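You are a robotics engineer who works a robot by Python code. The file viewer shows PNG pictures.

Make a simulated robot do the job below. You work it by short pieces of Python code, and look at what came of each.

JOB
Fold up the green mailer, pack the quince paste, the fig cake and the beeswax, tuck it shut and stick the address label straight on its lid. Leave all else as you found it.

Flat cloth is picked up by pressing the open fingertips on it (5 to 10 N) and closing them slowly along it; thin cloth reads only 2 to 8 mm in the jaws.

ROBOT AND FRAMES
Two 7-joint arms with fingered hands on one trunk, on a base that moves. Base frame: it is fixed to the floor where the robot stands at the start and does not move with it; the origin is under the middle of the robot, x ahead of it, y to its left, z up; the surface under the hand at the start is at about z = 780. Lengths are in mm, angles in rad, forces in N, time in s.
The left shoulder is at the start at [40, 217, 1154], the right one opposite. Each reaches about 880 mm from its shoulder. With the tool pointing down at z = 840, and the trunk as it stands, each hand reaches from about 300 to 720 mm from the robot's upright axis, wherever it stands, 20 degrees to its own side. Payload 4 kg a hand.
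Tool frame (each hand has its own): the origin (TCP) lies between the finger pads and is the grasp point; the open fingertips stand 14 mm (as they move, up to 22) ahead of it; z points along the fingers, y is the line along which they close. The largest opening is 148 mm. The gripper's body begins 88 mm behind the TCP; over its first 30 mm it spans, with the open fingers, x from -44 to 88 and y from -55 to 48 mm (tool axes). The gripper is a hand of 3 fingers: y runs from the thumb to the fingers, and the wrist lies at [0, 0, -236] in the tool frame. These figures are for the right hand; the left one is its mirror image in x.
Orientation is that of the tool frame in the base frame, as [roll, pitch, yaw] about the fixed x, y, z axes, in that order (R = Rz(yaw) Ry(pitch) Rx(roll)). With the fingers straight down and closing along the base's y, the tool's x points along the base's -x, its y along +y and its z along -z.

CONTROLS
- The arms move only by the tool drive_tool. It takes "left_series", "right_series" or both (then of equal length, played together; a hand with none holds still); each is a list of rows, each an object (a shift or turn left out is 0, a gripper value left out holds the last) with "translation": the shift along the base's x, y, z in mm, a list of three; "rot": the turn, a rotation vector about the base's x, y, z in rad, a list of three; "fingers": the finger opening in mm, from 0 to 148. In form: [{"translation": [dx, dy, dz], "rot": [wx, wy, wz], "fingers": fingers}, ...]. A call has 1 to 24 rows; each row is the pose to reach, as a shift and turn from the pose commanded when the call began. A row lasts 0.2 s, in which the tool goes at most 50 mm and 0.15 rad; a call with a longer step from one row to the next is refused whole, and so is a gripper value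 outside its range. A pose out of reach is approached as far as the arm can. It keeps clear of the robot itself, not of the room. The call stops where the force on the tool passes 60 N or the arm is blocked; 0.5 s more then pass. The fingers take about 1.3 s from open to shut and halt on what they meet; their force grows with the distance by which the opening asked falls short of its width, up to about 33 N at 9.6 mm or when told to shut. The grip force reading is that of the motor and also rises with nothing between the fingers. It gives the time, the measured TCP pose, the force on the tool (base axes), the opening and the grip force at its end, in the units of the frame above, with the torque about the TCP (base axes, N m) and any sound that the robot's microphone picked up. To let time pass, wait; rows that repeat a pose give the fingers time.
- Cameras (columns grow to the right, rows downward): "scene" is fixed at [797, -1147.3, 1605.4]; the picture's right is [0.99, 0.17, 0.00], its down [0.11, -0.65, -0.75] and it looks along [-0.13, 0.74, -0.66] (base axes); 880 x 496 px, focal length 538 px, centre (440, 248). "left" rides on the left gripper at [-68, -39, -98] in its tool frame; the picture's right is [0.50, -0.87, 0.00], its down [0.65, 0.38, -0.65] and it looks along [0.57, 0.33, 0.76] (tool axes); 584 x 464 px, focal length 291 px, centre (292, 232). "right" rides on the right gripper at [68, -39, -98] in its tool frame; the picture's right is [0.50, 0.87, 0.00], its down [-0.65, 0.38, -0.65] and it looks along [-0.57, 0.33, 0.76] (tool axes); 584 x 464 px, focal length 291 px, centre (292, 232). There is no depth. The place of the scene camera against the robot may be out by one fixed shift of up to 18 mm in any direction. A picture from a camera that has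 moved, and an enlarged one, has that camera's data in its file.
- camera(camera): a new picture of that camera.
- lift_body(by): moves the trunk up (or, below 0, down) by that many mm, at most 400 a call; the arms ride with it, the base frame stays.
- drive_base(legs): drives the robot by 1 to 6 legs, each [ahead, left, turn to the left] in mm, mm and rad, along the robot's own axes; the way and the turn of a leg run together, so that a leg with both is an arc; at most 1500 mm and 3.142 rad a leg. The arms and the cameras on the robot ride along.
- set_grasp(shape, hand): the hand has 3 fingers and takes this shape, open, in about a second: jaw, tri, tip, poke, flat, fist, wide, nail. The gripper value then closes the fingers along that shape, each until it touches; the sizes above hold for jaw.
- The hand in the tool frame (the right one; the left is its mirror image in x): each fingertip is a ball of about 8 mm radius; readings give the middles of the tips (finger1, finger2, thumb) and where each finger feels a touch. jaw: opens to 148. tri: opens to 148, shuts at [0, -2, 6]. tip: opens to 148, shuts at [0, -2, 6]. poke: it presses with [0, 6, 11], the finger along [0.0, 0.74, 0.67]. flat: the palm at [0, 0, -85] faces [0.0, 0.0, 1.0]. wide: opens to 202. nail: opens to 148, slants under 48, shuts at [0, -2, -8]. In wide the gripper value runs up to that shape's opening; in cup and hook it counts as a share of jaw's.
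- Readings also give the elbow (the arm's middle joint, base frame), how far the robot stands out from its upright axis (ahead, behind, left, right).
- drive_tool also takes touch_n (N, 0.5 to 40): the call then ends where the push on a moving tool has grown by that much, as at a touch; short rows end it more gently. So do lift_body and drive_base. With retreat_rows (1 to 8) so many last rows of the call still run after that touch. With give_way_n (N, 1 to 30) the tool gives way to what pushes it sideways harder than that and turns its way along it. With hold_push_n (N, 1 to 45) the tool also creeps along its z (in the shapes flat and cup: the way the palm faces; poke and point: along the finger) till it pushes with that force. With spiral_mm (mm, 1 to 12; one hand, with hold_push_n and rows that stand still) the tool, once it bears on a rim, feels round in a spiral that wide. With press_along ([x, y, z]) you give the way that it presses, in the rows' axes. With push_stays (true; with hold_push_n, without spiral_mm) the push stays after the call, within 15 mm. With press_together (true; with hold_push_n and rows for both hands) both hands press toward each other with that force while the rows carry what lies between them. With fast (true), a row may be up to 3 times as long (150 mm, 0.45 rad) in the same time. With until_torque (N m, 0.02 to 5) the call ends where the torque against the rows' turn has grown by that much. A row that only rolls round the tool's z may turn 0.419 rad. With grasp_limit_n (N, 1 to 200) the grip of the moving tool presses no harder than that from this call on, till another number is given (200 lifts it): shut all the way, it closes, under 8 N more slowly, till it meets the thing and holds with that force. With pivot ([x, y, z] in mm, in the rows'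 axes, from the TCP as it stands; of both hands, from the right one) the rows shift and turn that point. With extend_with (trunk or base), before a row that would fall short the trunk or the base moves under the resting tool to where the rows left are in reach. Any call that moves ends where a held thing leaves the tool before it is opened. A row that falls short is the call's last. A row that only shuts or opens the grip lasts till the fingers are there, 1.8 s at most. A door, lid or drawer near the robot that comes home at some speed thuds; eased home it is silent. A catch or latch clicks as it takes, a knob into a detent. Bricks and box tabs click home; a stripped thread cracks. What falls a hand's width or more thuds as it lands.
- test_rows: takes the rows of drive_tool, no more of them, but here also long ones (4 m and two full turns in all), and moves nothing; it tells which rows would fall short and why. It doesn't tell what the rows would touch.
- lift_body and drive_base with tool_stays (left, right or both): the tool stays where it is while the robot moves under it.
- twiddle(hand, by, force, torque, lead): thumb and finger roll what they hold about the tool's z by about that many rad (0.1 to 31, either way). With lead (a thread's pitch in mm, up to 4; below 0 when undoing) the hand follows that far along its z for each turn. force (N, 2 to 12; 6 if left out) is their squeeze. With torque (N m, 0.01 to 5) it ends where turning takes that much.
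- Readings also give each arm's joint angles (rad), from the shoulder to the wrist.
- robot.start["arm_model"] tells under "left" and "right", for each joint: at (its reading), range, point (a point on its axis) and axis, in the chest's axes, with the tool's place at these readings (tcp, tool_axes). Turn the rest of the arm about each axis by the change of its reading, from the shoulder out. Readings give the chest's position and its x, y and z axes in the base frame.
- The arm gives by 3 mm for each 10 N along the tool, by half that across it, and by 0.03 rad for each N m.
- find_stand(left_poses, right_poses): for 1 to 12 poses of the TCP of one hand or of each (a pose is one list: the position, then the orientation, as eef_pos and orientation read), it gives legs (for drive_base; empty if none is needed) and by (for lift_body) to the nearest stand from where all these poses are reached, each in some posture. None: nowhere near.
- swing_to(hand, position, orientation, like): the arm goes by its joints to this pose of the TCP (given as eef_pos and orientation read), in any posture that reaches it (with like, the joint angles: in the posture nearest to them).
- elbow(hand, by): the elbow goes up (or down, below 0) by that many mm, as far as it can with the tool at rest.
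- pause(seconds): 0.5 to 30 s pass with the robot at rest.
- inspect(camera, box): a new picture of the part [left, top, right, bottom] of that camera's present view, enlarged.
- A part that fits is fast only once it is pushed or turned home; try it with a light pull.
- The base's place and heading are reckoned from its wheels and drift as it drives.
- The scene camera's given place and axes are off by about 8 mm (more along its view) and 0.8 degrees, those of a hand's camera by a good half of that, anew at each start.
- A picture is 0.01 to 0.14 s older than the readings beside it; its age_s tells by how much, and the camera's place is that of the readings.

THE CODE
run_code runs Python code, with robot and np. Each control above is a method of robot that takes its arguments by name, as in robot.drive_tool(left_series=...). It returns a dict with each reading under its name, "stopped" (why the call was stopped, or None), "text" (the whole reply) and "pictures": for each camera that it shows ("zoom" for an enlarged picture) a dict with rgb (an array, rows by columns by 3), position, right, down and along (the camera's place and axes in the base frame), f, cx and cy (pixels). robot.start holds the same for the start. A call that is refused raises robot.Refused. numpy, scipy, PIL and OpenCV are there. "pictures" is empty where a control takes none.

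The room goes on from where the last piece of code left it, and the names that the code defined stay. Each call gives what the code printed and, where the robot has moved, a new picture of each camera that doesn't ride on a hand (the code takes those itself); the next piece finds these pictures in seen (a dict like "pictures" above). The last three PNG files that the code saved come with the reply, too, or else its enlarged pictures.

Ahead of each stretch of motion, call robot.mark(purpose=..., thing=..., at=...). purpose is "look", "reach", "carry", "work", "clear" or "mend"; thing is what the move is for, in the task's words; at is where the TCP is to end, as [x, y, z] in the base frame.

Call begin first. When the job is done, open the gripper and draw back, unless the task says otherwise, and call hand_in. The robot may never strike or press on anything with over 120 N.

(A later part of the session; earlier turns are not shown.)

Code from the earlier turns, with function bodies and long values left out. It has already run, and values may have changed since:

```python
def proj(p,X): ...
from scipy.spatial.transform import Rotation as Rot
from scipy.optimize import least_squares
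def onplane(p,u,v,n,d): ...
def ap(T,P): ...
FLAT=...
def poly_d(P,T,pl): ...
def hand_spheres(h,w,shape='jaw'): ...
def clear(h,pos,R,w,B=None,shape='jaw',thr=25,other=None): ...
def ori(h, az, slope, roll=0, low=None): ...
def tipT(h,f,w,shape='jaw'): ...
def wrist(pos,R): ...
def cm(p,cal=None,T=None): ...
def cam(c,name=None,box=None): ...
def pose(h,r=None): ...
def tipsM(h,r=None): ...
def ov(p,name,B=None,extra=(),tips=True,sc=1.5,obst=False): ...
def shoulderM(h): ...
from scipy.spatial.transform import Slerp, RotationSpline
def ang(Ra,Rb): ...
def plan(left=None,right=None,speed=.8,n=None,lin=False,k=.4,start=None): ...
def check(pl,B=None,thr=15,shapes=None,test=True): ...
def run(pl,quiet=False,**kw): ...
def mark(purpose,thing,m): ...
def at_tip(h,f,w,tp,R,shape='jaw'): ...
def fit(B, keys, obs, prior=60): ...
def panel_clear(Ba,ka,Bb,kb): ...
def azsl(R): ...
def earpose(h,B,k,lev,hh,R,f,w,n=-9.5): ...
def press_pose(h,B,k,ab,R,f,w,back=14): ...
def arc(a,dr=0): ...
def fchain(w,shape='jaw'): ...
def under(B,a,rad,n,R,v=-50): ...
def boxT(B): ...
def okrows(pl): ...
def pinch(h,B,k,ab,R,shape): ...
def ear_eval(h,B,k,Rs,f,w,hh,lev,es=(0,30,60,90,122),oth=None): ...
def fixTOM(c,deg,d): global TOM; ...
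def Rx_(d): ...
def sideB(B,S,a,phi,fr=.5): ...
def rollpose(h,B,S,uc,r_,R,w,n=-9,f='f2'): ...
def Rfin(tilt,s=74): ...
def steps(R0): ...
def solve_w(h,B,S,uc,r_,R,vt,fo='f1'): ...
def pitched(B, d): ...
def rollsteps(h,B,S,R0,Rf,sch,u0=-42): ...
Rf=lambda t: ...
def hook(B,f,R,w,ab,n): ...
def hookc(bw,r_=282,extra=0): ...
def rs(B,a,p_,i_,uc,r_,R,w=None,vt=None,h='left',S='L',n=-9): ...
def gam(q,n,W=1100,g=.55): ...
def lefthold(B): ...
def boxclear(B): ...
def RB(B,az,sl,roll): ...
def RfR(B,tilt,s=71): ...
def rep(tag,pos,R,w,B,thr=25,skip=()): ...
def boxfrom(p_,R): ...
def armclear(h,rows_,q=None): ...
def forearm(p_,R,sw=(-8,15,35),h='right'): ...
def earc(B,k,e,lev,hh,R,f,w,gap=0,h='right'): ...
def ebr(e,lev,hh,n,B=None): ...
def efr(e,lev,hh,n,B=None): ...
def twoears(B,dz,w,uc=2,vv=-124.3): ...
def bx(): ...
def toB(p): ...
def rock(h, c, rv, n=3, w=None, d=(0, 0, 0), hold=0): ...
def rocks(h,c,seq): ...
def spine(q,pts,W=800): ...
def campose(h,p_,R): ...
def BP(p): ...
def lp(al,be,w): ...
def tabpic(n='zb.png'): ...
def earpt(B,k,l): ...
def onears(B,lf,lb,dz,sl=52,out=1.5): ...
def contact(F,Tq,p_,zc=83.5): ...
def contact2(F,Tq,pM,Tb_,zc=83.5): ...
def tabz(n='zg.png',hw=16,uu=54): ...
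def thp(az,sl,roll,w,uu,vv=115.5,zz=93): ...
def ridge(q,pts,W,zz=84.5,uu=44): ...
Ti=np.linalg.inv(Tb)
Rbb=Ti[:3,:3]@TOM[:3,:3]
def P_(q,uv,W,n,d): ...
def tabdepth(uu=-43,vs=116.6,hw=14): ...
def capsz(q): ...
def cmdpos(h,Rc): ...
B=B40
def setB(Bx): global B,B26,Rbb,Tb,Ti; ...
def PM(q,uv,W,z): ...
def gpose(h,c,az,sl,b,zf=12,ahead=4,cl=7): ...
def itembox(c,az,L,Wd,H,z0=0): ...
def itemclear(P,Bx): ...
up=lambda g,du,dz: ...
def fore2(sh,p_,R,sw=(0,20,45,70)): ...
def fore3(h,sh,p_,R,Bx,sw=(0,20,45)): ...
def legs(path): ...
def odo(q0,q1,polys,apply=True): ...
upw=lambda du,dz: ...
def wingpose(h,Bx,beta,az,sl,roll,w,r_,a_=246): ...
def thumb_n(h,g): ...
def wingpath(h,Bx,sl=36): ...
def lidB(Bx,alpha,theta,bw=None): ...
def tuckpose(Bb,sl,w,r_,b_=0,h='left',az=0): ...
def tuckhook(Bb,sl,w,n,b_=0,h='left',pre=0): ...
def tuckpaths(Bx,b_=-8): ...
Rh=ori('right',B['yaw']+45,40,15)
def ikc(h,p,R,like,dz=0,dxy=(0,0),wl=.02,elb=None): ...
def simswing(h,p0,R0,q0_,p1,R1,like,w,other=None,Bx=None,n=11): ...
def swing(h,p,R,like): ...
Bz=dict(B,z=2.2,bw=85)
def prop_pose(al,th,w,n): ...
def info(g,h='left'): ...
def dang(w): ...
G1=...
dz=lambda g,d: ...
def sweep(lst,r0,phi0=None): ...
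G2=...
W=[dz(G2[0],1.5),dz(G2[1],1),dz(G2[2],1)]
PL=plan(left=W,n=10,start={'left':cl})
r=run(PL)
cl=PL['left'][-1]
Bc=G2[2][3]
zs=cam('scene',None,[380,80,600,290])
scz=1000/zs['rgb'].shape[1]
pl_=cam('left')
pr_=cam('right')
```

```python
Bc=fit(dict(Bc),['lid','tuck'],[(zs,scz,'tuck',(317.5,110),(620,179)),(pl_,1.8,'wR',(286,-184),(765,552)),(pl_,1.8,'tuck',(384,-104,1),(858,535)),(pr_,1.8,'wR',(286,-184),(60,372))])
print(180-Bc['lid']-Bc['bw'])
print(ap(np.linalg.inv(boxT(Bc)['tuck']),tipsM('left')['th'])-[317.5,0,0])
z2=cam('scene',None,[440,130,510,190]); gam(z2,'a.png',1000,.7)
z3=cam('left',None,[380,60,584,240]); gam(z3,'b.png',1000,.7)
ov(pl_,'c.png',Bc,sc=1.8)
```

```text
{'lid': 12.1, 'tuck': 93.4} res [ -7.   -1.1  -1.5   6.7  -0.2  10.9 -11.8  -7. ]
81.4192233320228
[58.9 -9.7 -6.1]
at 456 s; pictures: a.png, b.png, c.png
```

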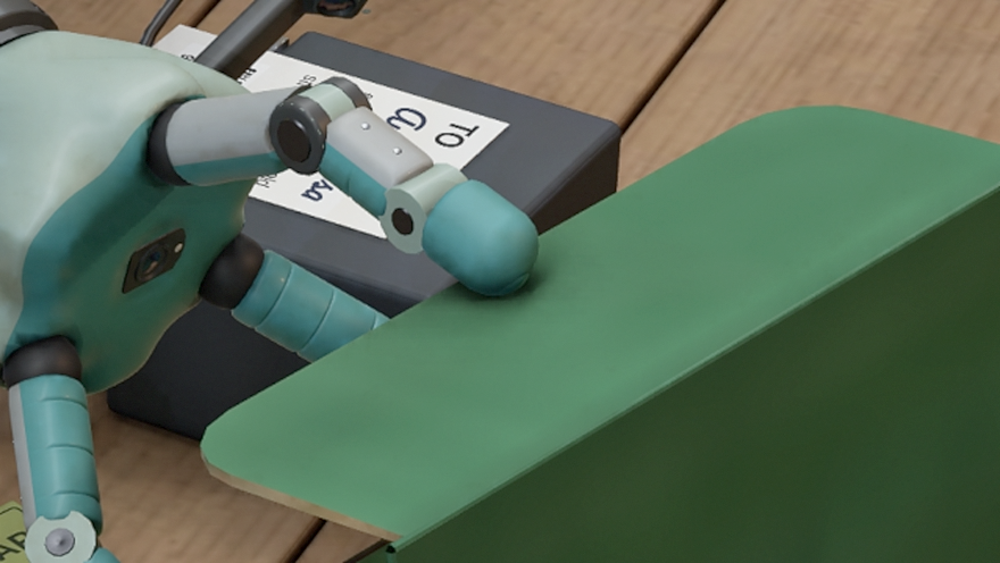

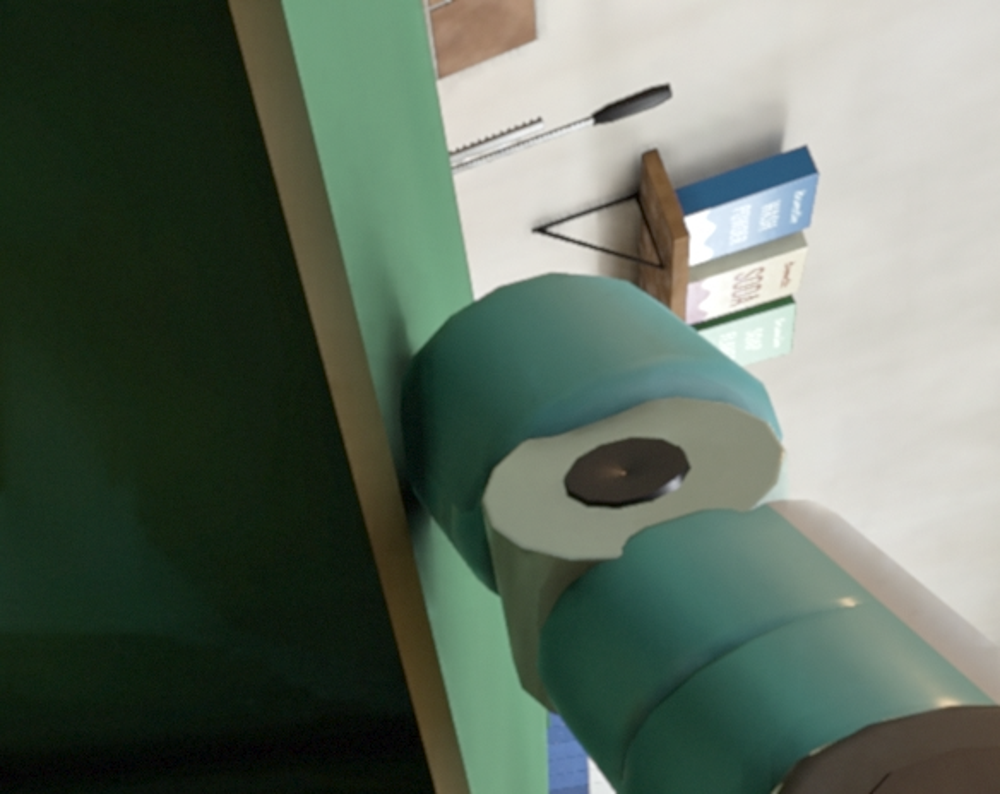

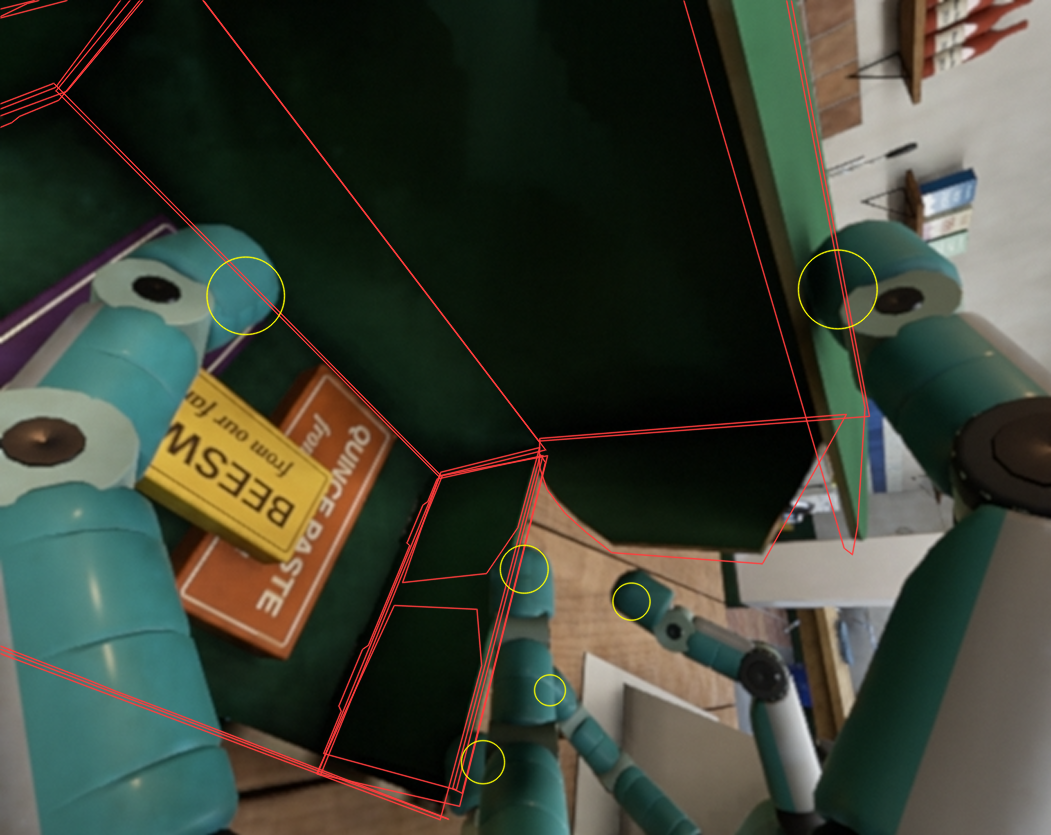

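```python
G3=sweep([(68,97,20,102,87),(56,97,27,76,87.5),(45,97,35,50,88),(35,97,42,26,88),(28,97,47,10,88),(21,97,50,2,88)],60,30.7)
for g in G3: info(g)
dy=lambda g,d:(g[0]+g[1][:,1]*d,g[1],g[2])
W=[dy(G3[0],3.5),dy(G3[1],2)]
PL=plan(left=W,n=10,start={'left':cl})
mark('work','lid of the green mailer',W[-1][0])
r=run(PL); cl=PL['left'][-1]
bx(); print(r['left_fingertips'])
Bc=G3[1][3]
zs=cam('scene',None,[380,110,580,290]); scz=1000/zs['rgb'].shape[1]; ov(zs,'a.png',Bc,sc=scz)
pl_=cam('left'); ov(pl_,'b.png',Bc,sc=1.8)
pr_=cam('right'); ov(pr_,'c.png',Bc,sc=1.8)
```

```text
a 68 th 97 tcp [-51.2  -8.  155.8] sl 20.0 w 102 f1(lid r,b,n) [ 93.4  43.1 116.7] th(tuck) [55.2 -8.  -8. ] wr 380 [(-1, 'thtip', 'tuck')]
a 56 th 97 tcp [-73.5  -8.  147.4] sl 27.0 w 76 f1(lid r,b,n) [126.2  31.8 114.3] th(tuck) [51.7 -8.  -8. ] wr 368 [(-1, 'thtip', 'tuck')]
a 45 th 97 tcp [-87.1  -8.  137.4] sl 35.0 w 50 f1(lid r,b,n) [151.4  20.6  99.5] th(tuck) [48.5 -8.  -8. ] wr 370 [(-1, 'thtip', 'tuck')]
a 35 th 97 tcp [-91.8  -8.  124.9] sl 42.0 w 26 f1(lid r,b,n) [164.2  10.2  79.3] th(tuck) [45.7 -8.  -8. ] wr 384 [(-1, 'thtip', 'tuck'), (7, 'f1tip', 'tuck'), (7, 'f2tip', 'tuck')]
a 28 th 97 tcp [-91.6  -8.  114.2] sl 47.0 w 10 f1(lid r,b,n) [166.9   3.3  64.6] th(tuck) [43.8 -8.  -8. ] wr 398 [(-1, 'thtip', 'tuck'), (8, 'f1tip', 'tuck'), (8, 'f2tip', 'tuck')]
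a 21 th 97 tcp [-91.5  -8.   98.8] sl 50.0 w 2 f1(lid r,b,n) [167.3  -0.2  56.4] th(tuck) [42.3 -8.  -8. ] wr 408 [(-1, 'thtip', 'tuck'), (0, 'f2tip', 'fw'), (5, 'f1tip', 'fw'), (7, 'f1tip', 'tuck'), (7, 'f2tip', 'tuck')]
t 458.7 stopped: None
  left [-128.8  118.   146.8] F [-0.8  0.1  2.1] w 76.7 g 0.1 q [1.74, 0.69, -1.88, 2.17, 0.82, -1.45, -1.06] elb [-347.  459.  321.]
  right [-137.   -31.6  103.9] F [ 3.6  1.2 11.1] w 80.5 g 0.1 q [1.62, 0.56, -1.72, 1.86, -2.55, 0.96, 1.03] elb [-454. -347.  286.]
   ['left_touch: [-, -, [-0.4, -44.4, 11.7]]', 'right_still pressing with: 11', 'right_touch: [-, [-41.6, 28.5, 12.0], -]', "left joints allow a turn about the tool's z of: [2.443, -5.585]"]
left tcp [-74.3, -7.5, 146.8] {'f1': [-79.0, 32.0, 123.9], 'f2': [-79.7, -46.1, 123.1], 'th': [-46.8, -6.6, 186.2]}
right tcp [-32.8, -151.4, 103.9] {'f1': [-21.4, -187.7, 73.3], 'f2': [-68.2, -120.8, 91.3], 'th': [0.9, -136.9, 136.6]}
[[-39.5, 22.6, 5.9], [38.6, 23.5, 5.9], [-1.0, -47.6, 7.1]]
at 459 s; pictures: scene, a.png, b.png, c.png
```

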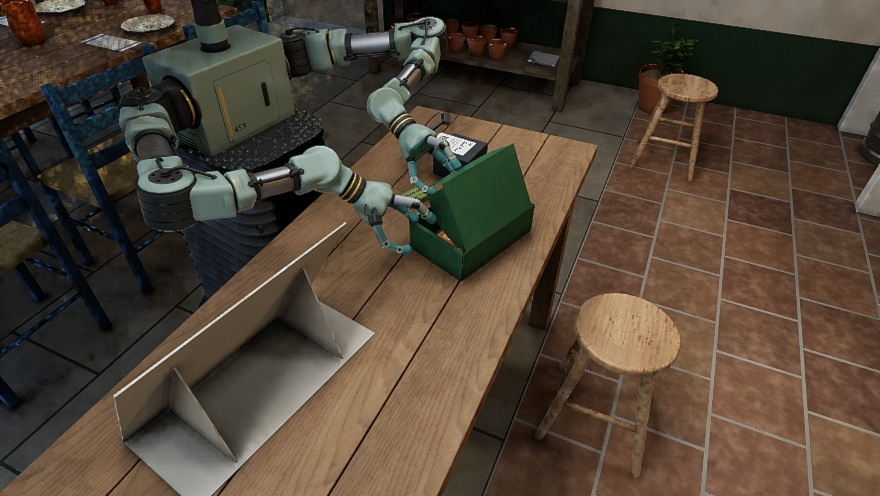

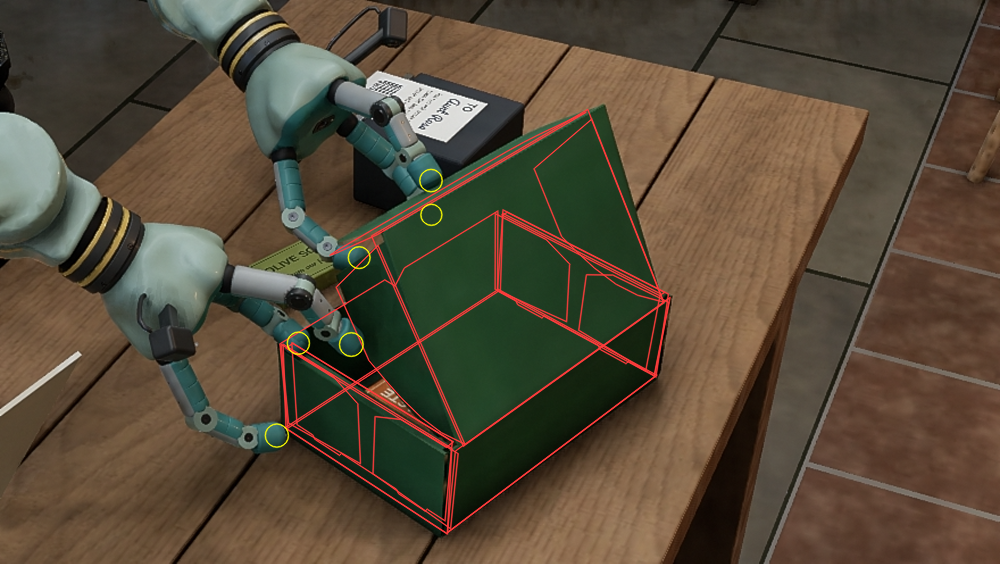

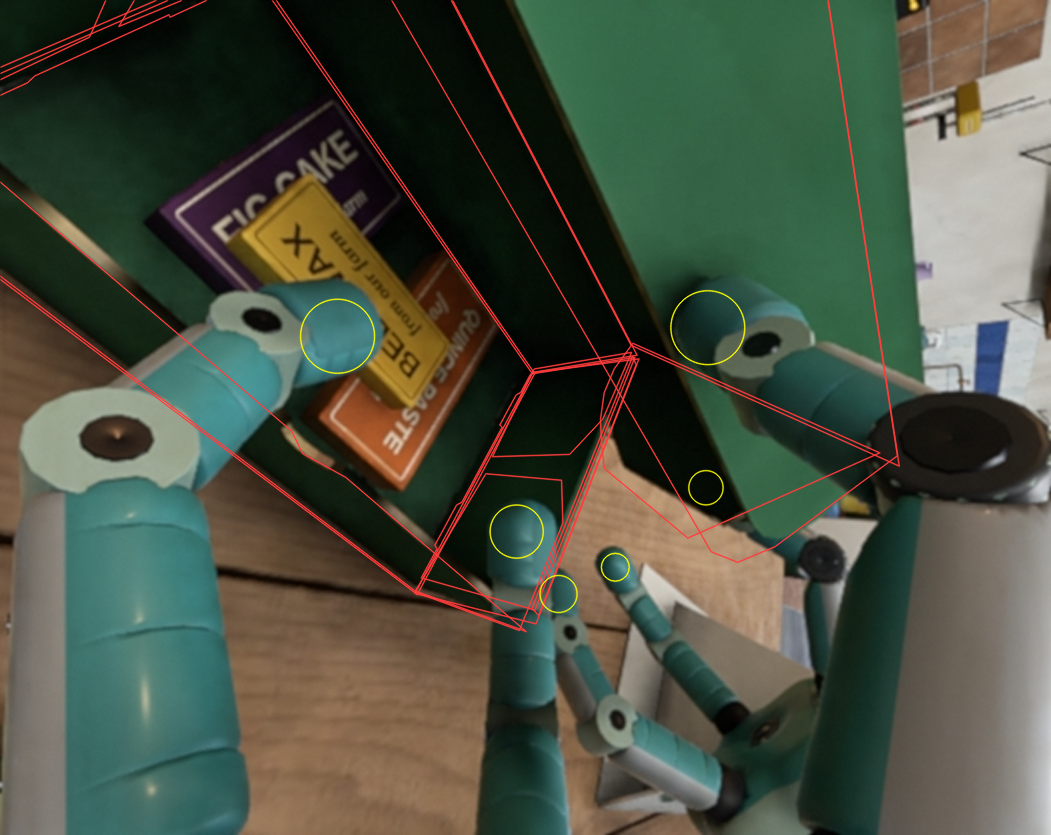

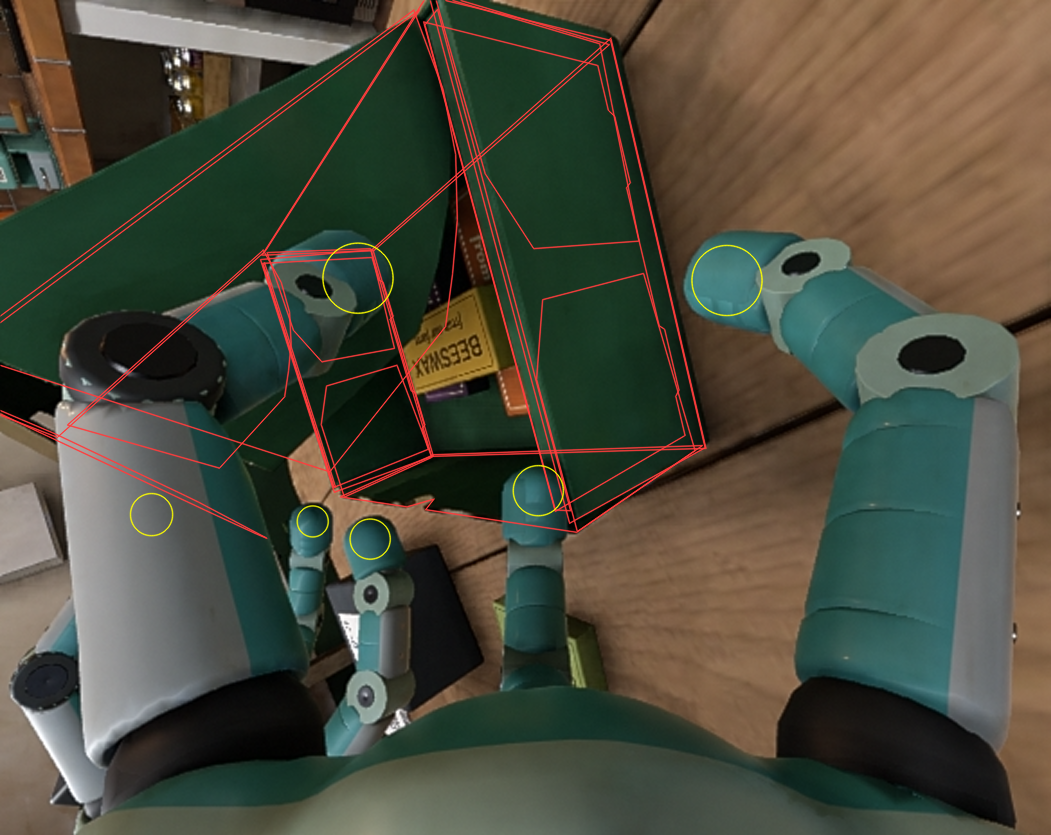

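```python
def fitl(Bx,keys,obs,lines,prior=60):
    def res(x):
        Bq=dict(Bx,**dict(zip(keys,x))); T=boxT(Bq); r=[]
        for p,sc,k,ab,uv in obs: r+=list(proj(cm(p),ap(T[k],list(ab)+[2.0]*(3-len(ab))))-np.array(uv)/sc)
        for p,sc,k,a,b,uvs in lines:
            q=cm(p); A_=ap(T[k],a)-q['position']; B_=ap(T[k],b)-q['position']; n=np.cross(A_,B_); n/=np.linalg.norm(n)
            for uv in uvs:
                d=q['along']*q['f']+q['right']*(uv[0]/sc-q['cx'])+q['down']*(uv[1]/sc-q['cy']); r.append(n@d)
        return np.r_[r,(x-[Bx[k] for k in keys])/prior]
    s=least_squares(res,[Bx[k] for k in keys],loss='soft_l1',f_scale=2); out=dict(Bx,**dict(zip(keys,map(float,s.x))))
    print({k:round(out[k],1) for k in keys},'alpha',round(180-out['lid']-out['bw'],1),'res',np.round(s.fun[:-len(keys)],1)); return out
Bc=fitl(G3[1][3],['lid','tuck','bw'],[(zs,scz,'lid',(317.5,114,0),(604,105))],[(pl_,1.8,'tuck',(390,-90,0),(390,90,0),[(515,0),(748,520)]),(pl_,1.8,'tuck',(317.5,-90,0),(317.5,90,0),[(895,0),(920,390)]),(pr_,1.8,'lid',(161,-114,0),(317.5,-114,0),[(0,222),(400,22)])],prior=3)
print(ap(np.linalg.inv(boxT(Bc)['tuck']),tipsM('left')['th'])-[317.5,0,0])
q=cm(pl_); print(ap(np.linalg.inv(boxT(Bc)['tuck']),onplane(q,np.array([690,325])/1.8,boxT(Bc)['tuck'][:3,2],boxT(Bc)['tuck'][:3,3]+0)) if False else '')
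ov(zs,'a.png',Bc,sc=scz); ov(pl_,'b.png',Bc,sc=1.8)
z3=cam('left',None,[320,110,470,250]); gam(z3,'c.png',900,.7)
```

```text
{'lid': 29.5, 'tuck': 96.8, 'bw': 89.1} alpha 61.5 res [-1.5 -0.8  0.8 -2.2  0.4 -3.6  0.1 -2.1]
[64.8 -6.6 -2.8]
at 459 s; pictures: a.png, b.png, c.png
```

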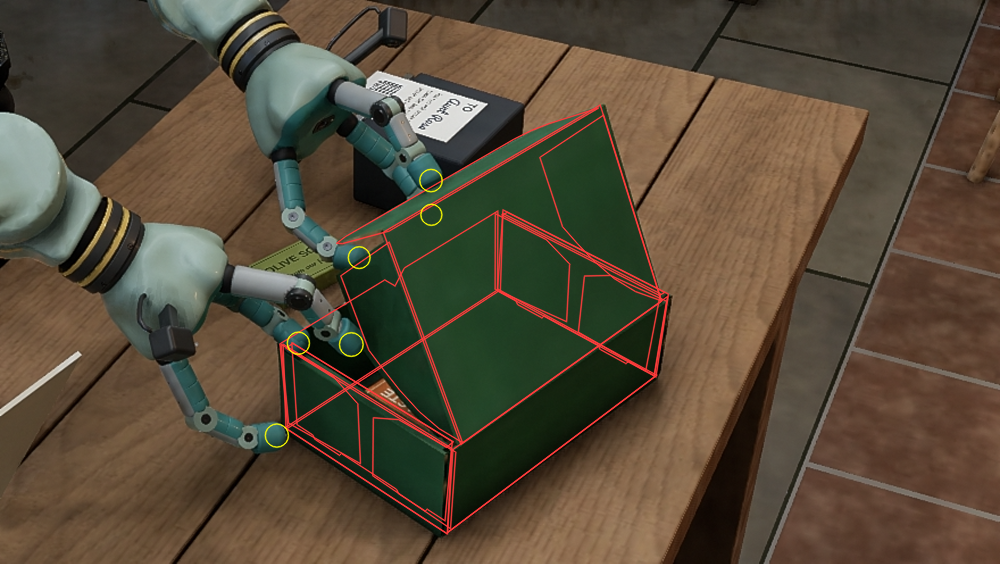

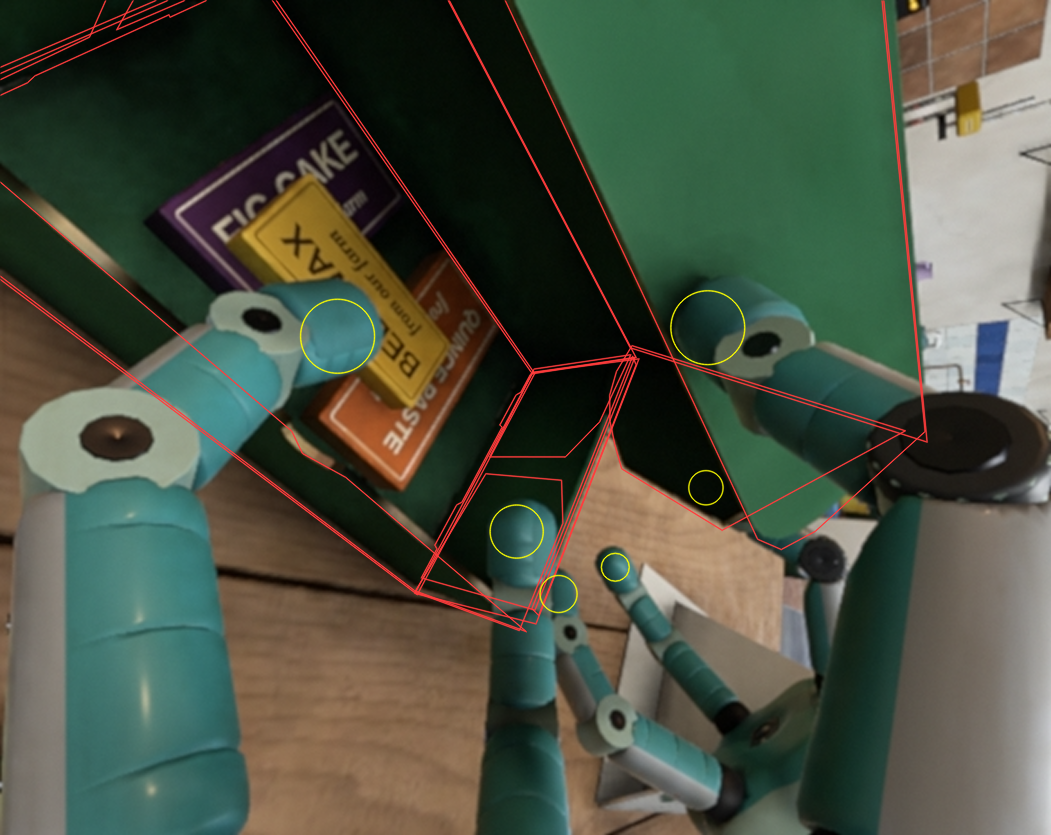

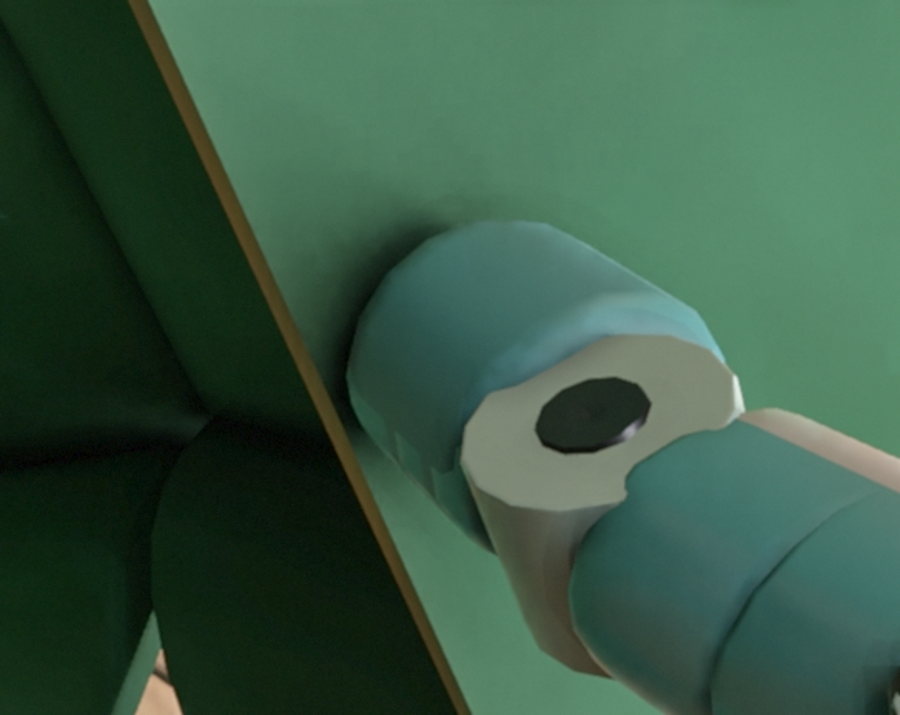

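```python
tabs0=cam('left',None,[220,195,340,340]); gam(tabs0,'a.png',800,.4)
print(ap(Ti,shoulderM('right')),ap(Ti,shoulderM('left')))
```

```text
[-577.  -439.2  278.6] [-651.2  -12.4  278.5]
at 459 s; pictures: a.png
```

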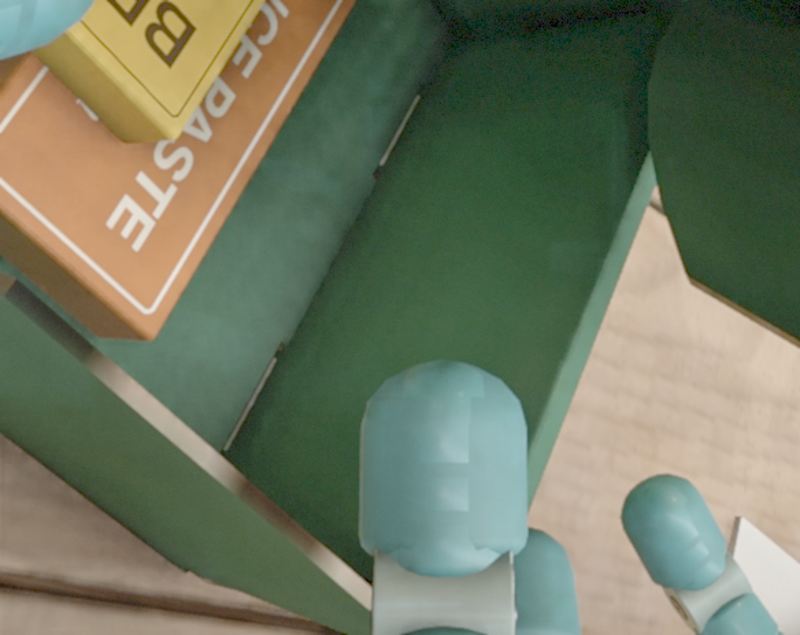

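```python
Bz=dict(B,z=2.2,bw=89)
def lthumb(al,th,sl,w,r_,n=-5):
    Bb=lidB(Bz,al,th); R=ori('left',Bb['yaw'],sl,0)
    return at_tip('left','th',w,ap(boxT(Bb)['tuck'],[317.5+r_,-7,n]),R),R,w,Bb,n
LS=[lthumb(*a) for a in [(61.5,97,27,76,64),(52,98,31,60,54),(43,99,36,44,46),(35,100,41,26,40),(28,100,45,12,35),(21,99,48,4,30),(15,97,50,4,22)]]
for g in LS: info(g)
def rlid(al,f,w,az,sl,ro,r_,b_,n=-6.5):
    Bb=lidB(Bz,al,97); R=ori('right',Bb['yaw']+az,sl,ro)
    return at_tip('right',f,w,ap(boxT(Bb)['lid'],[161+r_,b_,n]),R),R,w,Bb
def rscore(g,f,Lg):
    p,R,w,Bb=g; P,Rr,N=hand_spheres('right',w); P=P@R.T+p; T=boxT(Bb)
    tip=p+R@tipT('right',f,w); far=np.linalg.norm(P-tip,axis=1)
    d=np.min([poly_d(P,T[k],FLAT[k]) for k in ('lid','tuck','wR','sR','pR','fw','bw')],0)-Rr
    own=np.char.startswith(N,f)&(far<45)
    c1=d[~own].min(); c0=np.min((d[own]+2.5)[far[own]>5]/far[own][far[own]>5])
    P2,R2,_=hand_spheres('left',Lg[2]); P2=P2@Lg[1].T+Lg[0]
    c2=((np.linalg.norm(P[:,None]-P2[None],axis=2)-R2).min(1)-Rr).min()
    return c1,c0,c2,np.linalg.norm(wrist(p,R)-shoulderM('right')),(P[:,2]-Rr).min()
R0=pose('right')[1]; p0=pose('right')[0]; out=[]
import itertools
for f,w,az,sl,ro,(r_,b_) in itertools.product(['f1','f2','th'],[20,50,80],[30,45,60,75],[40,50,60,70],[-30,-15,0,15,30,45],[(145,-95),(145,-70)]):
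    g=rlid(61.5,f,w,az,sl,ro,r_,b_); s=rscore(g,f,LS[0])
    if s[0]>10 and s[1]>.1 and s[2]>15 and s[3]<622:
        out.append((round(max(np.degrees(ang(g[1],R0))/8.6,np.linalg.norm(g[0]-p0)/50),1),f,w,az,sl,ro,r_,b_,np.round(s,1).tolist()))
out.sort(); print(len(out))
for o in out[:30]: print(o)
```

```text
a 62 th 97 tcp [-73.4  -7.  150.1] sl 27.0 w 76 f1(lid r,b,n) [116.1  32.8 122.7] th(tuck) [64. -7. -5.] wr 368 [(-4, 'thtip', 'tuck')]
a 52 th 98 tcp [-79.9  -7.  142.2] sl 31.0 w 60 f1(lid r,b,n) [135.   25.9 109.1] th(tuck) [54. -7. -5.] wr 369 [(-4, 'thtip', 'tuck')]
a 43 th 99 tcp [-84.7  -7.  134.2] sl 36.0 w 44 f1(lid r,b,n) [150.2  19.   92.6] th(tuck) [46. -7. -5.] wr 376 [(-4, 'thtip', 'tuck')]
a 35 th 100 tcp [-85.9  -7.  127. ] sl 41.0 w 26 f1(lid r,b,n) [159.2  11.2  73.3] th(tuck) [40. -7. -5.] wr 387 [(-4, 'thtip', 'tuck'), (5, 'f1tip', 'tuck'), (5, 'f2tip', 'tuck')]
a 28 th 100 tcp [-85.9  -7.  119.2] sl 45.0 w 12 f1(lid r,b,n) [163.    5.1  57.2] th(tuck) [35. -7. -5.] wr 398 [(-4, 'thtip', 'tuck'), (6, 'f1tip', 'tuck'), (6, 'f2tip', 'tuck')]
a 21 th 99 tcp [-86.8  -7.  108.5] sl 48.0 w 4 f1(lid r,b,n) [165.    1.7  45.5] th(tuck) [30. -7. -5.] wr 407 [(-4, 'thtip', 'tuck'), (5, 'f1tip', 'tuck'), (5, 'f2tip', 'tuck'), (6, 'th', 'lid')]
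a 15 th 97 tcp [-88.8  -7.  100.5] sl 50.0 w 4 f1(lid r,b,n) [168.9   1.7  36.4] th(tuck) [22. -7. -5.] wr 411 [(-4, 'thtip', 'tuck'), (1, 'f2tip', 'fw'), (2, 'th', 'lid'), (4, 'f1tip', 'fw'), (6, 'f1tip', 'tuck'), (6, 'f2tip', 'tuck')]
74
(np.float64(2.8), 'th', 80, 60, 50, 45, 145, -95, [11.1, 0.4, 43.6, 529.1, 153.3])
(np.float64(2.9), 'th', 80, 75, 40, 45, 145, -95, [10.9, 0.4, 62.2, 538.1, 143.4])
(np.float64(2.9), 'th', 80, 75, 50, 45, 145, -95, [13.5, 0.5, 64.7, 556.9, 153.3])
(np.float64(3.2), 'f1', 50, 75, 50, 30, 145, -95, [16.6, 0.1, 54.1, 606.2, 204.9])
(np.float64(3.3), 'th', 80, 60, 60, 45, 145, -95, [14.2, 0.5, 45.6, 559.8, 164.8])
(np.float64(3.3), 'th', 80, 75, 60, 45, 145, -95, [16.3, 0.6, 66.7, 580.3, 164.8])
(np.float64(3.3), 'th', 80, 75, 60, 45, 145, -70, [10.6, 0.6, 41.7, 589.7, 164.8])
(np.float64(3.4), 'f1', 80, 60, 60, 15, 145, -95, [20.9, 0.2, 25.0, 615.8, 204.9])
(np.float64(3.4), 'f1', 80, 75, 50, 30, 145, -95, [23.1, 0.2, 37.8, 608.2, 204.9])
(np.float64(3.5), 'f1', 50, 75, 40, 15, 145, -95, [16.0, 0.2, 56.1, 573.5, 204.9])
(np.float64(3.5), 'f1', 50, 75, 50, 30, 145, -70, [11.0, 0.1, 38.1, 615.7, 204.9])
(np.float64(3.5), 'f1', 80, 60, 50, 0, 145, -95, [19.0, 0.1, 30.0, 568.2, 204.9])
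(np.float64(3.5), 'f1', 80, 75, 40, 15, 145, -95, [22.3, 0.2, 40.7, 570.4, 204.9])
(np.float64(3.6), 'f1', 80, 75, 40, 15, 145, -70, [10.4, 0.2, 19.6, 579.4, 204.9])
(np.float64(3.7), 'f1', 80, 75, 50, 30, 145, -70, [15.6, 0.2, 24.8, 618.2, 204.9])
(np.float64(3.7), 'th', 80, 60, 70, 30, 145, -95, [13.2, 0.5, 67.1, 593.1, 176.5])
(np.float64(3.7), 'th', 80, 60, 70, 30, 145, -70, [13.2, 0.5, 42.2, 604.1, 176.5])
(np.float64(3.8), 'f1', 50, 75, 50, 15, 145, -95, [14.2, 0.3, 54.1, 597.7, 204.9])
(np.float64(3.8), 'f1', 50, 75, 50, 15, 145, -70, [14.2, 0.3, 34.0, 607.3, 204.9])
(np.float64(3.8), 'f1', 80, 75, 50, 15, 145, -95, [24.2, 0.2, 37.6, 596.0, 204.9])
(np.float64(3.8), 'f1', 80, 75, 50, 15, 145, -70, [17.6, 0.2, 16.6, 606.0, 204.9])
(np.float64(3.9), 'th', 80, 45, 70, 30, 145, -95, [11.2, 0.5, 44.9, 585.5, 176.5])
(np.float64(4.1), 'f1', 80, 60, 60, 0, 145, -95, [19.0, 0.3, 30.0, 603.6, 204.9])
(np.float64(4.1), 'th', 80, 60, 60, 0, 145, -95, [13.0, 0.4, 82.5, 568.5, 168.9])
(np.float64(4.1), 'th', 80, 75, 70, 45, 145, -95, [19.3, 0.6, 68.0, 607.1, 177.5])
(np.float64(4.1), 'th', 80, 75, 70, 45, 145, -70, [16.2, 0.6, 43.1, 617.5, 177.5])
(np.float64(4.2), 'th', 80, 60, 70, 45, 145, -95, [17.5, 0.6, 46.4, 594.2, 177.5])
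(np.float64(4.2), 'th', 80, 75, 70, 30, 145, -95, [13.8, 0.6, 80.2, 609.6, 176.5])
(np.float64(4.2), 'th', 80, 75, 70, 30, 145, -70, [11.9, 0.6, 63.6, 619.6, 176.5])
(np.float64(4.3), 'th', 80, 45, 60, -15, 145, -95, [13.7, 0.3, 82.2, 554.1, 164.8])
at 459 s; pictures: none, as the robot has not moved
```

```python
out=[]
als=[61.5,43,28,21,10,-1]; Ls=[LS[0],LS[2],LS[4],LS[5],LS[5],LS[5]]
for w,az,sl,ro,(r_,b_) in itertools.product([80,100],[45,60,75],[50,58,66],[0,10,20,30],[(140,-98),(140,-85)]):
    S=np.array([rscore(rlid(al,'th',w,az,sl,ro,r_,b_),'th',Lg) for al,Lg in zip(als,Ls)])
    g=rlid(61.5,'th',w,az,sl,ro,r_,b_)
    if S[:,0].min()>8 and S[:,2].min()>15 and S[:,3].max()<622:
        ge=rlid(-1,'th',w,az,sl,ro,r_,b_)
        out.append((round(float(np.degrees(ang(g[1],R0)))),w,az,sl,ro,r_,b_,S.min(0).round(1).tolist(),round(S[:,3].max()),forearm(ge[0],ge[1]),forearm(g[0],g[1])))
out.sort(); print(len(out))
for o in out[:40]: print(o)
print(forearm(p0,R0))
```

```text
79
(12, 100, 45, 50, 10, 140, -98, [12.4, 0.2, 32.4, 428.1, 18.6], 504, 136, 139)
(12, 100, 45, 50, 10, 140, -85, [11.7, 0.2, 20.6, 434.6, 18.6], 510, 132, 143)
(12, 100, 45, 50, 20, 140, -98, [8.1, 0.2, 18.8, 427.4, 15.7], 503, 135, 145)
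(16, 100, 60, 50, 20, 140, -98, [13.0, 0.3, 39.3, 444.6, 15.7], 524, 114, 112)
(16, 100, 60, 50, 20, 140, -85, [9.8, 0.3, 27.6, 450.0, 15.7], 528, 117, 117)
(16, 100, 60, 50, 30, 140, -98, [10.3, 0.3, 25.4, 441.7, 14.7], 521, 120, 120)
(19, 100, 45, 50, 0, 140, -98, [11.8, 0.1, 48.7, 430.4, 23.3], 507, 133, 132)
(19, 100, 45, 50, 0, 140, -85, [13.2, 0.1, 36.5, 436.6, 23.3], 512, 133, 136)
(19, 100, 45, 58, 20, 140, -98, [9.0, 0.3, 20.4, 447.8, 26.8], 529, 136, 153)
(20, 100, 45, 58, 10, 140, -98, [11.5, 0.3, 35.7, 448.2, 29.2], 530, 136, 146)
(20, 100, 45, 58, 10, 140, -85, [9.8, 0.3, 24.2, 454.8, 29.2], 535, 133, 152)
(21, 100, 60, 58, 30, 140, -98, [12.9, 0.4, 28.2, 459.6, 26.0], 543, 128, 132)
(21, 100, 60, 58, 30, 140, -85, [12.8, 0.4, 15.5, 465.6, 26.0], 549, 132, 136)
(22, 100, 60, 50, 10, 140, -98, [15.1, 0.2, 54.4, 448.9, 18.6], 528, 107, 104)
(22, 100, 60, 50, 10, 140, -85, [14.3, 0.2, 42.2, 454.1, 18.6], 532, 110, 109)
(22, 100, 60, 58, 20, 140, -98, [14.6, 0.4, 43.4, 461.7, 26.8], 546, 121, 125)
(22, 100, 60, 58, 20, 140, -85, [10.3, 0.4, 31.7, 467.5, 26.8], 551, 126, 129)
(25, 100, 45, 58, 0, 140, -98, [17.1, 0.2, 51.6, 450.2, 33.1], 532, 136, 140)
(25, 100, 45, 58, 0, 140, -85, [12.7, 0.2, 39.7, 456.6, 33.1], 538, 133, 145)
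(25, 100, 75, 50, 30, 140, -98, [16.3, 0.4, 48.9, 472.0, 14.7], 553, 86, 85)
(25, 100, 75, 50, 30, 140, -85, [11.8, 0.4, 37.0, 476.6, 14.7], 557, 91, 89)
(27, 100, 45, 66, 20, 140, -98, [12.4, 0.4, 21.6, 473.2, 39.0], 558, 136, 161)
(27, 100, 60, 58, 10, 140, -98, [19.2, 0.3, 58.6, 465.5, 29.2], 550, 115, 118)
(27, 100, 60, 58, 10, 140, -85, [13.1, 0.3, 46.7, 471.0, 29.2], 554, 119, 123)
(28, 100, 45, 66, 10, 140, -98, [13.8, 0.4, 39.1, 473.2, 40.8], 559, 135, 158)
(28, 100, 45, 66, 10, 140, -85, [11.0, 0.4, 26.2, 480.0, 40.8], 565, 134, 160)
(28, 100, 60, 66, 30, 140, -98, [16.7, 0.4, 30.2, 481.9, 38.4], 569, 133, 147)
(28, 100, 60, 66, 30, 140, -85, [16.3, 0.4, 17.3, 488.3, 38.4], 575, 132, 154)
(28, 100, 75, 58, 30, 140, -98, [18.6, 0.4, 53.2, 484.4, 26.0], 570, 99, 106)
(28, 100, 75, 58, 30, 140, -85, [14.3, 0.4, 40.3, 489.5, 26.0], 574, 102, 110)
(29, 80, 75, 50, 20, 140, -98, [8.1, 0.4, 61.0, 484.3, 26.6], 566, 79, 80)
(29, 100, 60, 66, 20, 140, -98, [17.5, 0.4, 47.1, 483.5, 39.0], 571, 130, 140)
(29, 100, 60, 66, 20, 140, -85, [13.6, 0.4, 34.3, 489.6, 39.0], 576, 131, 147)
(29, 100, 75, 50, 20, 140, -98, [21.1, 0.4, 62.5, 477.9, 15.7], 559, 78, 76)
(29, 100, 75, 50, 20, 140, -85, [13.9, 0.4, 50.5, 482.3, 15.7], 563, 82, 82)
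(30, 100, 60, 50, 0, 140, -98, [17.1, 0.2, 69.4, 454.6, 23.3], 534, 101, 97)
(30, 100, 60, 50, 0, 140, -85, [8.4, 0.2, 58.0, 459.6, 23.3], 538, 103, 101)
(31, 100, 45, 66, 0, 140, -98, [17.6, 0.3, 54.7, 475.0, 43.9], 561, 135, 151)
(31, 100, 45, 66, 0, 140, -85, [12.3, 0.3, 43.1, 481.5, 43.9], 567, 133, 157)
(33, 80, 60, 66, 10, 140, -98, [8.2, 0.4, 60.2, 495.3, 47.5], 583, 124, 138)
109
at 459 s; pictures: none, as the robot has not moved
```

```python
pc=cmdpos('right',Rh); print(ap(Ti,pc),ap(Ti,pose('right')[0]),np.degrees(ang(Rh,pose('right')[1])))
cr=(pc,Rh,80.)
RA=dict(f='th',w=100,az=58,sl=58,ro=10)
g3=rlid(61.5,r_=142,b_=-95,n=-15,**RA); g4=rlid(61.5,r_=142,b_=-92,n=-6.5,**RA); Rr_=g4[1]
w1=(pose('right')[0]+Rbb.T@np.array([6,-16,32]),Slerp([0,1],Rot.from_matrix([Rh,Rr_]))(.2).as_matrix(),82)
w2=(at_tip('right','th',100,BP([33,-136,213]),Rr_),Rr_,100)
PL=plan(right=[w1,w2,g3[:3],g4[:3]],n=12,start={'right':cr})
Bc=lidB(Bz,61.5,97)
check(PL,Bc)
for p,R,w in PL['right']: print(ap(Ti,p+R@tipT('right','th',w)).round(),ap(Ti,p+R@tipT('right','f2',w)).round(),clear('right',p,R,w,Bc,'jaw',9))
```

```text
[ -33.5 -151.1   97.6] [ -32.8 -151.4  103.9] 1.2668516980936604
rows 12
right reach max 554 [((-10, 0), ('f2tip', 'pR')), ((-7, 0), ('f2tip', 'iR')), ((-7, 0), ('f2tip', 'sR')), ((-6, 0), ('f2tip', 'eFR')), ((-2, 12), ('thtip', 'lid')), ((2, 0), ('f2', 'fw')), ((2, 12), ('th', 'tuck')), ((9, 10), ('thtip', 'wR')), ((10, 11), ('f2tip', 'tuck')), ((12, 12), ('th', 'wR'))]
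every row is in reach
[  -0. -136.  129.] [ -69. -121.   84.] [(-10, 'f2tip', 'pR'), (-7, 'f2tip', 'iR'), (-7, 'f2tip', 'sR'), (-6, 'f2tip', 'eFR'), (2, 'f2', 'fw')]
[   2. -140.  141.] [ -67. -127.   96.] [(2, 'f2tip', 'pR'), (2, 'f2tip', 'sR'), (5, 'f2tip', 'iR'), (7, 'f2tip', 'eFR')]
[   5. -145.  155.] [ -66. -134.  110.] []
[   7. -148.  168.] [ -65. -140.  123.] []
[  10. -148.  179.] [ -65. -144.  134.] []
[  15. -147.  190.] [ -64. -148.  146.] []
[  20. -145.  200.] [ -62. -152.  156.] []
[  25. -143.  208.] [ -60. -155.  165.] []
[  30. -139.  212.] [ -57. -156.  170.] []
[  34. -134.  214.] [ -55. -155.  173.] []
[  33. -115.  215.] [ -56. -136.  174.] [(9, 'thtip', 'lid'), (9, 'thtip', 'wR')]
[ 31. -97. 215.] [ -59. -118.  175.] [(7, 'thtip', 'lid')]
[ 23. -92. 211.] [ -67. -113.  171.] [(-2, 'thtip', 'lid'), (2, 'th', 'tuck')]
at 459 s; pictures: scene
```

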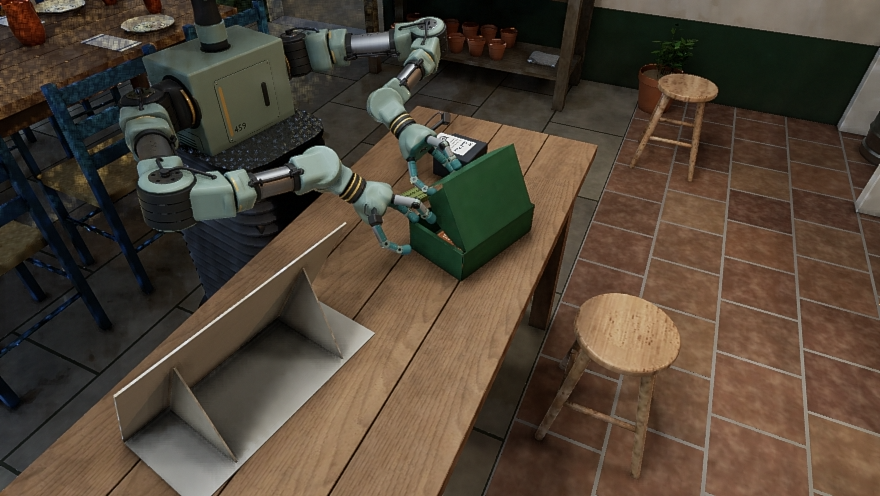

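```python
w0=(pc+np.array([0,0,14.]),Rh,80)
PL=plan(right=[w0,w1,w2,g3[:3],g4[:3]],n=13,start={'right':cr})
mark('reach','lid of the green mailer',g4[0])
r=run(PL); cr=PL['right'][-1]
bx()
tabs1=cam('left',None,[220,195,340,340]); gam(tabs1,'b.png',800,.4)
zs=cam('scene',None,[380,110,580,290]); scz=1000/zs['rgb'].shape[1]; ov(zs,'a.png',Bc,sc=scz)
pr_=cam('right'); ov(pr_,'c.png',Bc,sc=1.8)
```

```text
t 461.7 stopped: None
  left [-128.7  116.6  146.9] F [-1.3 -0.1  1.6] w 74.7 g 0.0 q [1.75, 0.69, -1.88, 2.18, 0.83, -1.45, -1.06] elb [-345.  460.  321.]
  right [-112.   -19.1  187.4] F [ 0.5  0.4 -0.7] w 97.4 g 0.0 q [1.9, 0.35, -1.77, 1.36, -1.67, 1.17, 0.01] elb [-429. -278.  383.]
   ['left_touch: [-, -, [-0.1, -42.8, 12.3]]', 'right_touch: [-, -, [-3.3, -52.1, 6.8]]', "right joints allow a turn about the tool's z of: [2.967, -2.967]"]
left tcp [-73.8, -8.7, 146.9] {'f1': [-78.4, 30.8, 124.0], 'f2': [-79.2, -47.3, 123.2], 'th': [-47.8, -8.3, 185.4]}
right tcp [-13.4, -131.4, 187.4] {'f1': [9.3, -179.1, 162.7], 'f2': [-67.1, -113.9, 170.5], 'th': [22.7, -93.9, 212.6]}
at 462 s; pictures: scene, b.png, a.png, c.png
```

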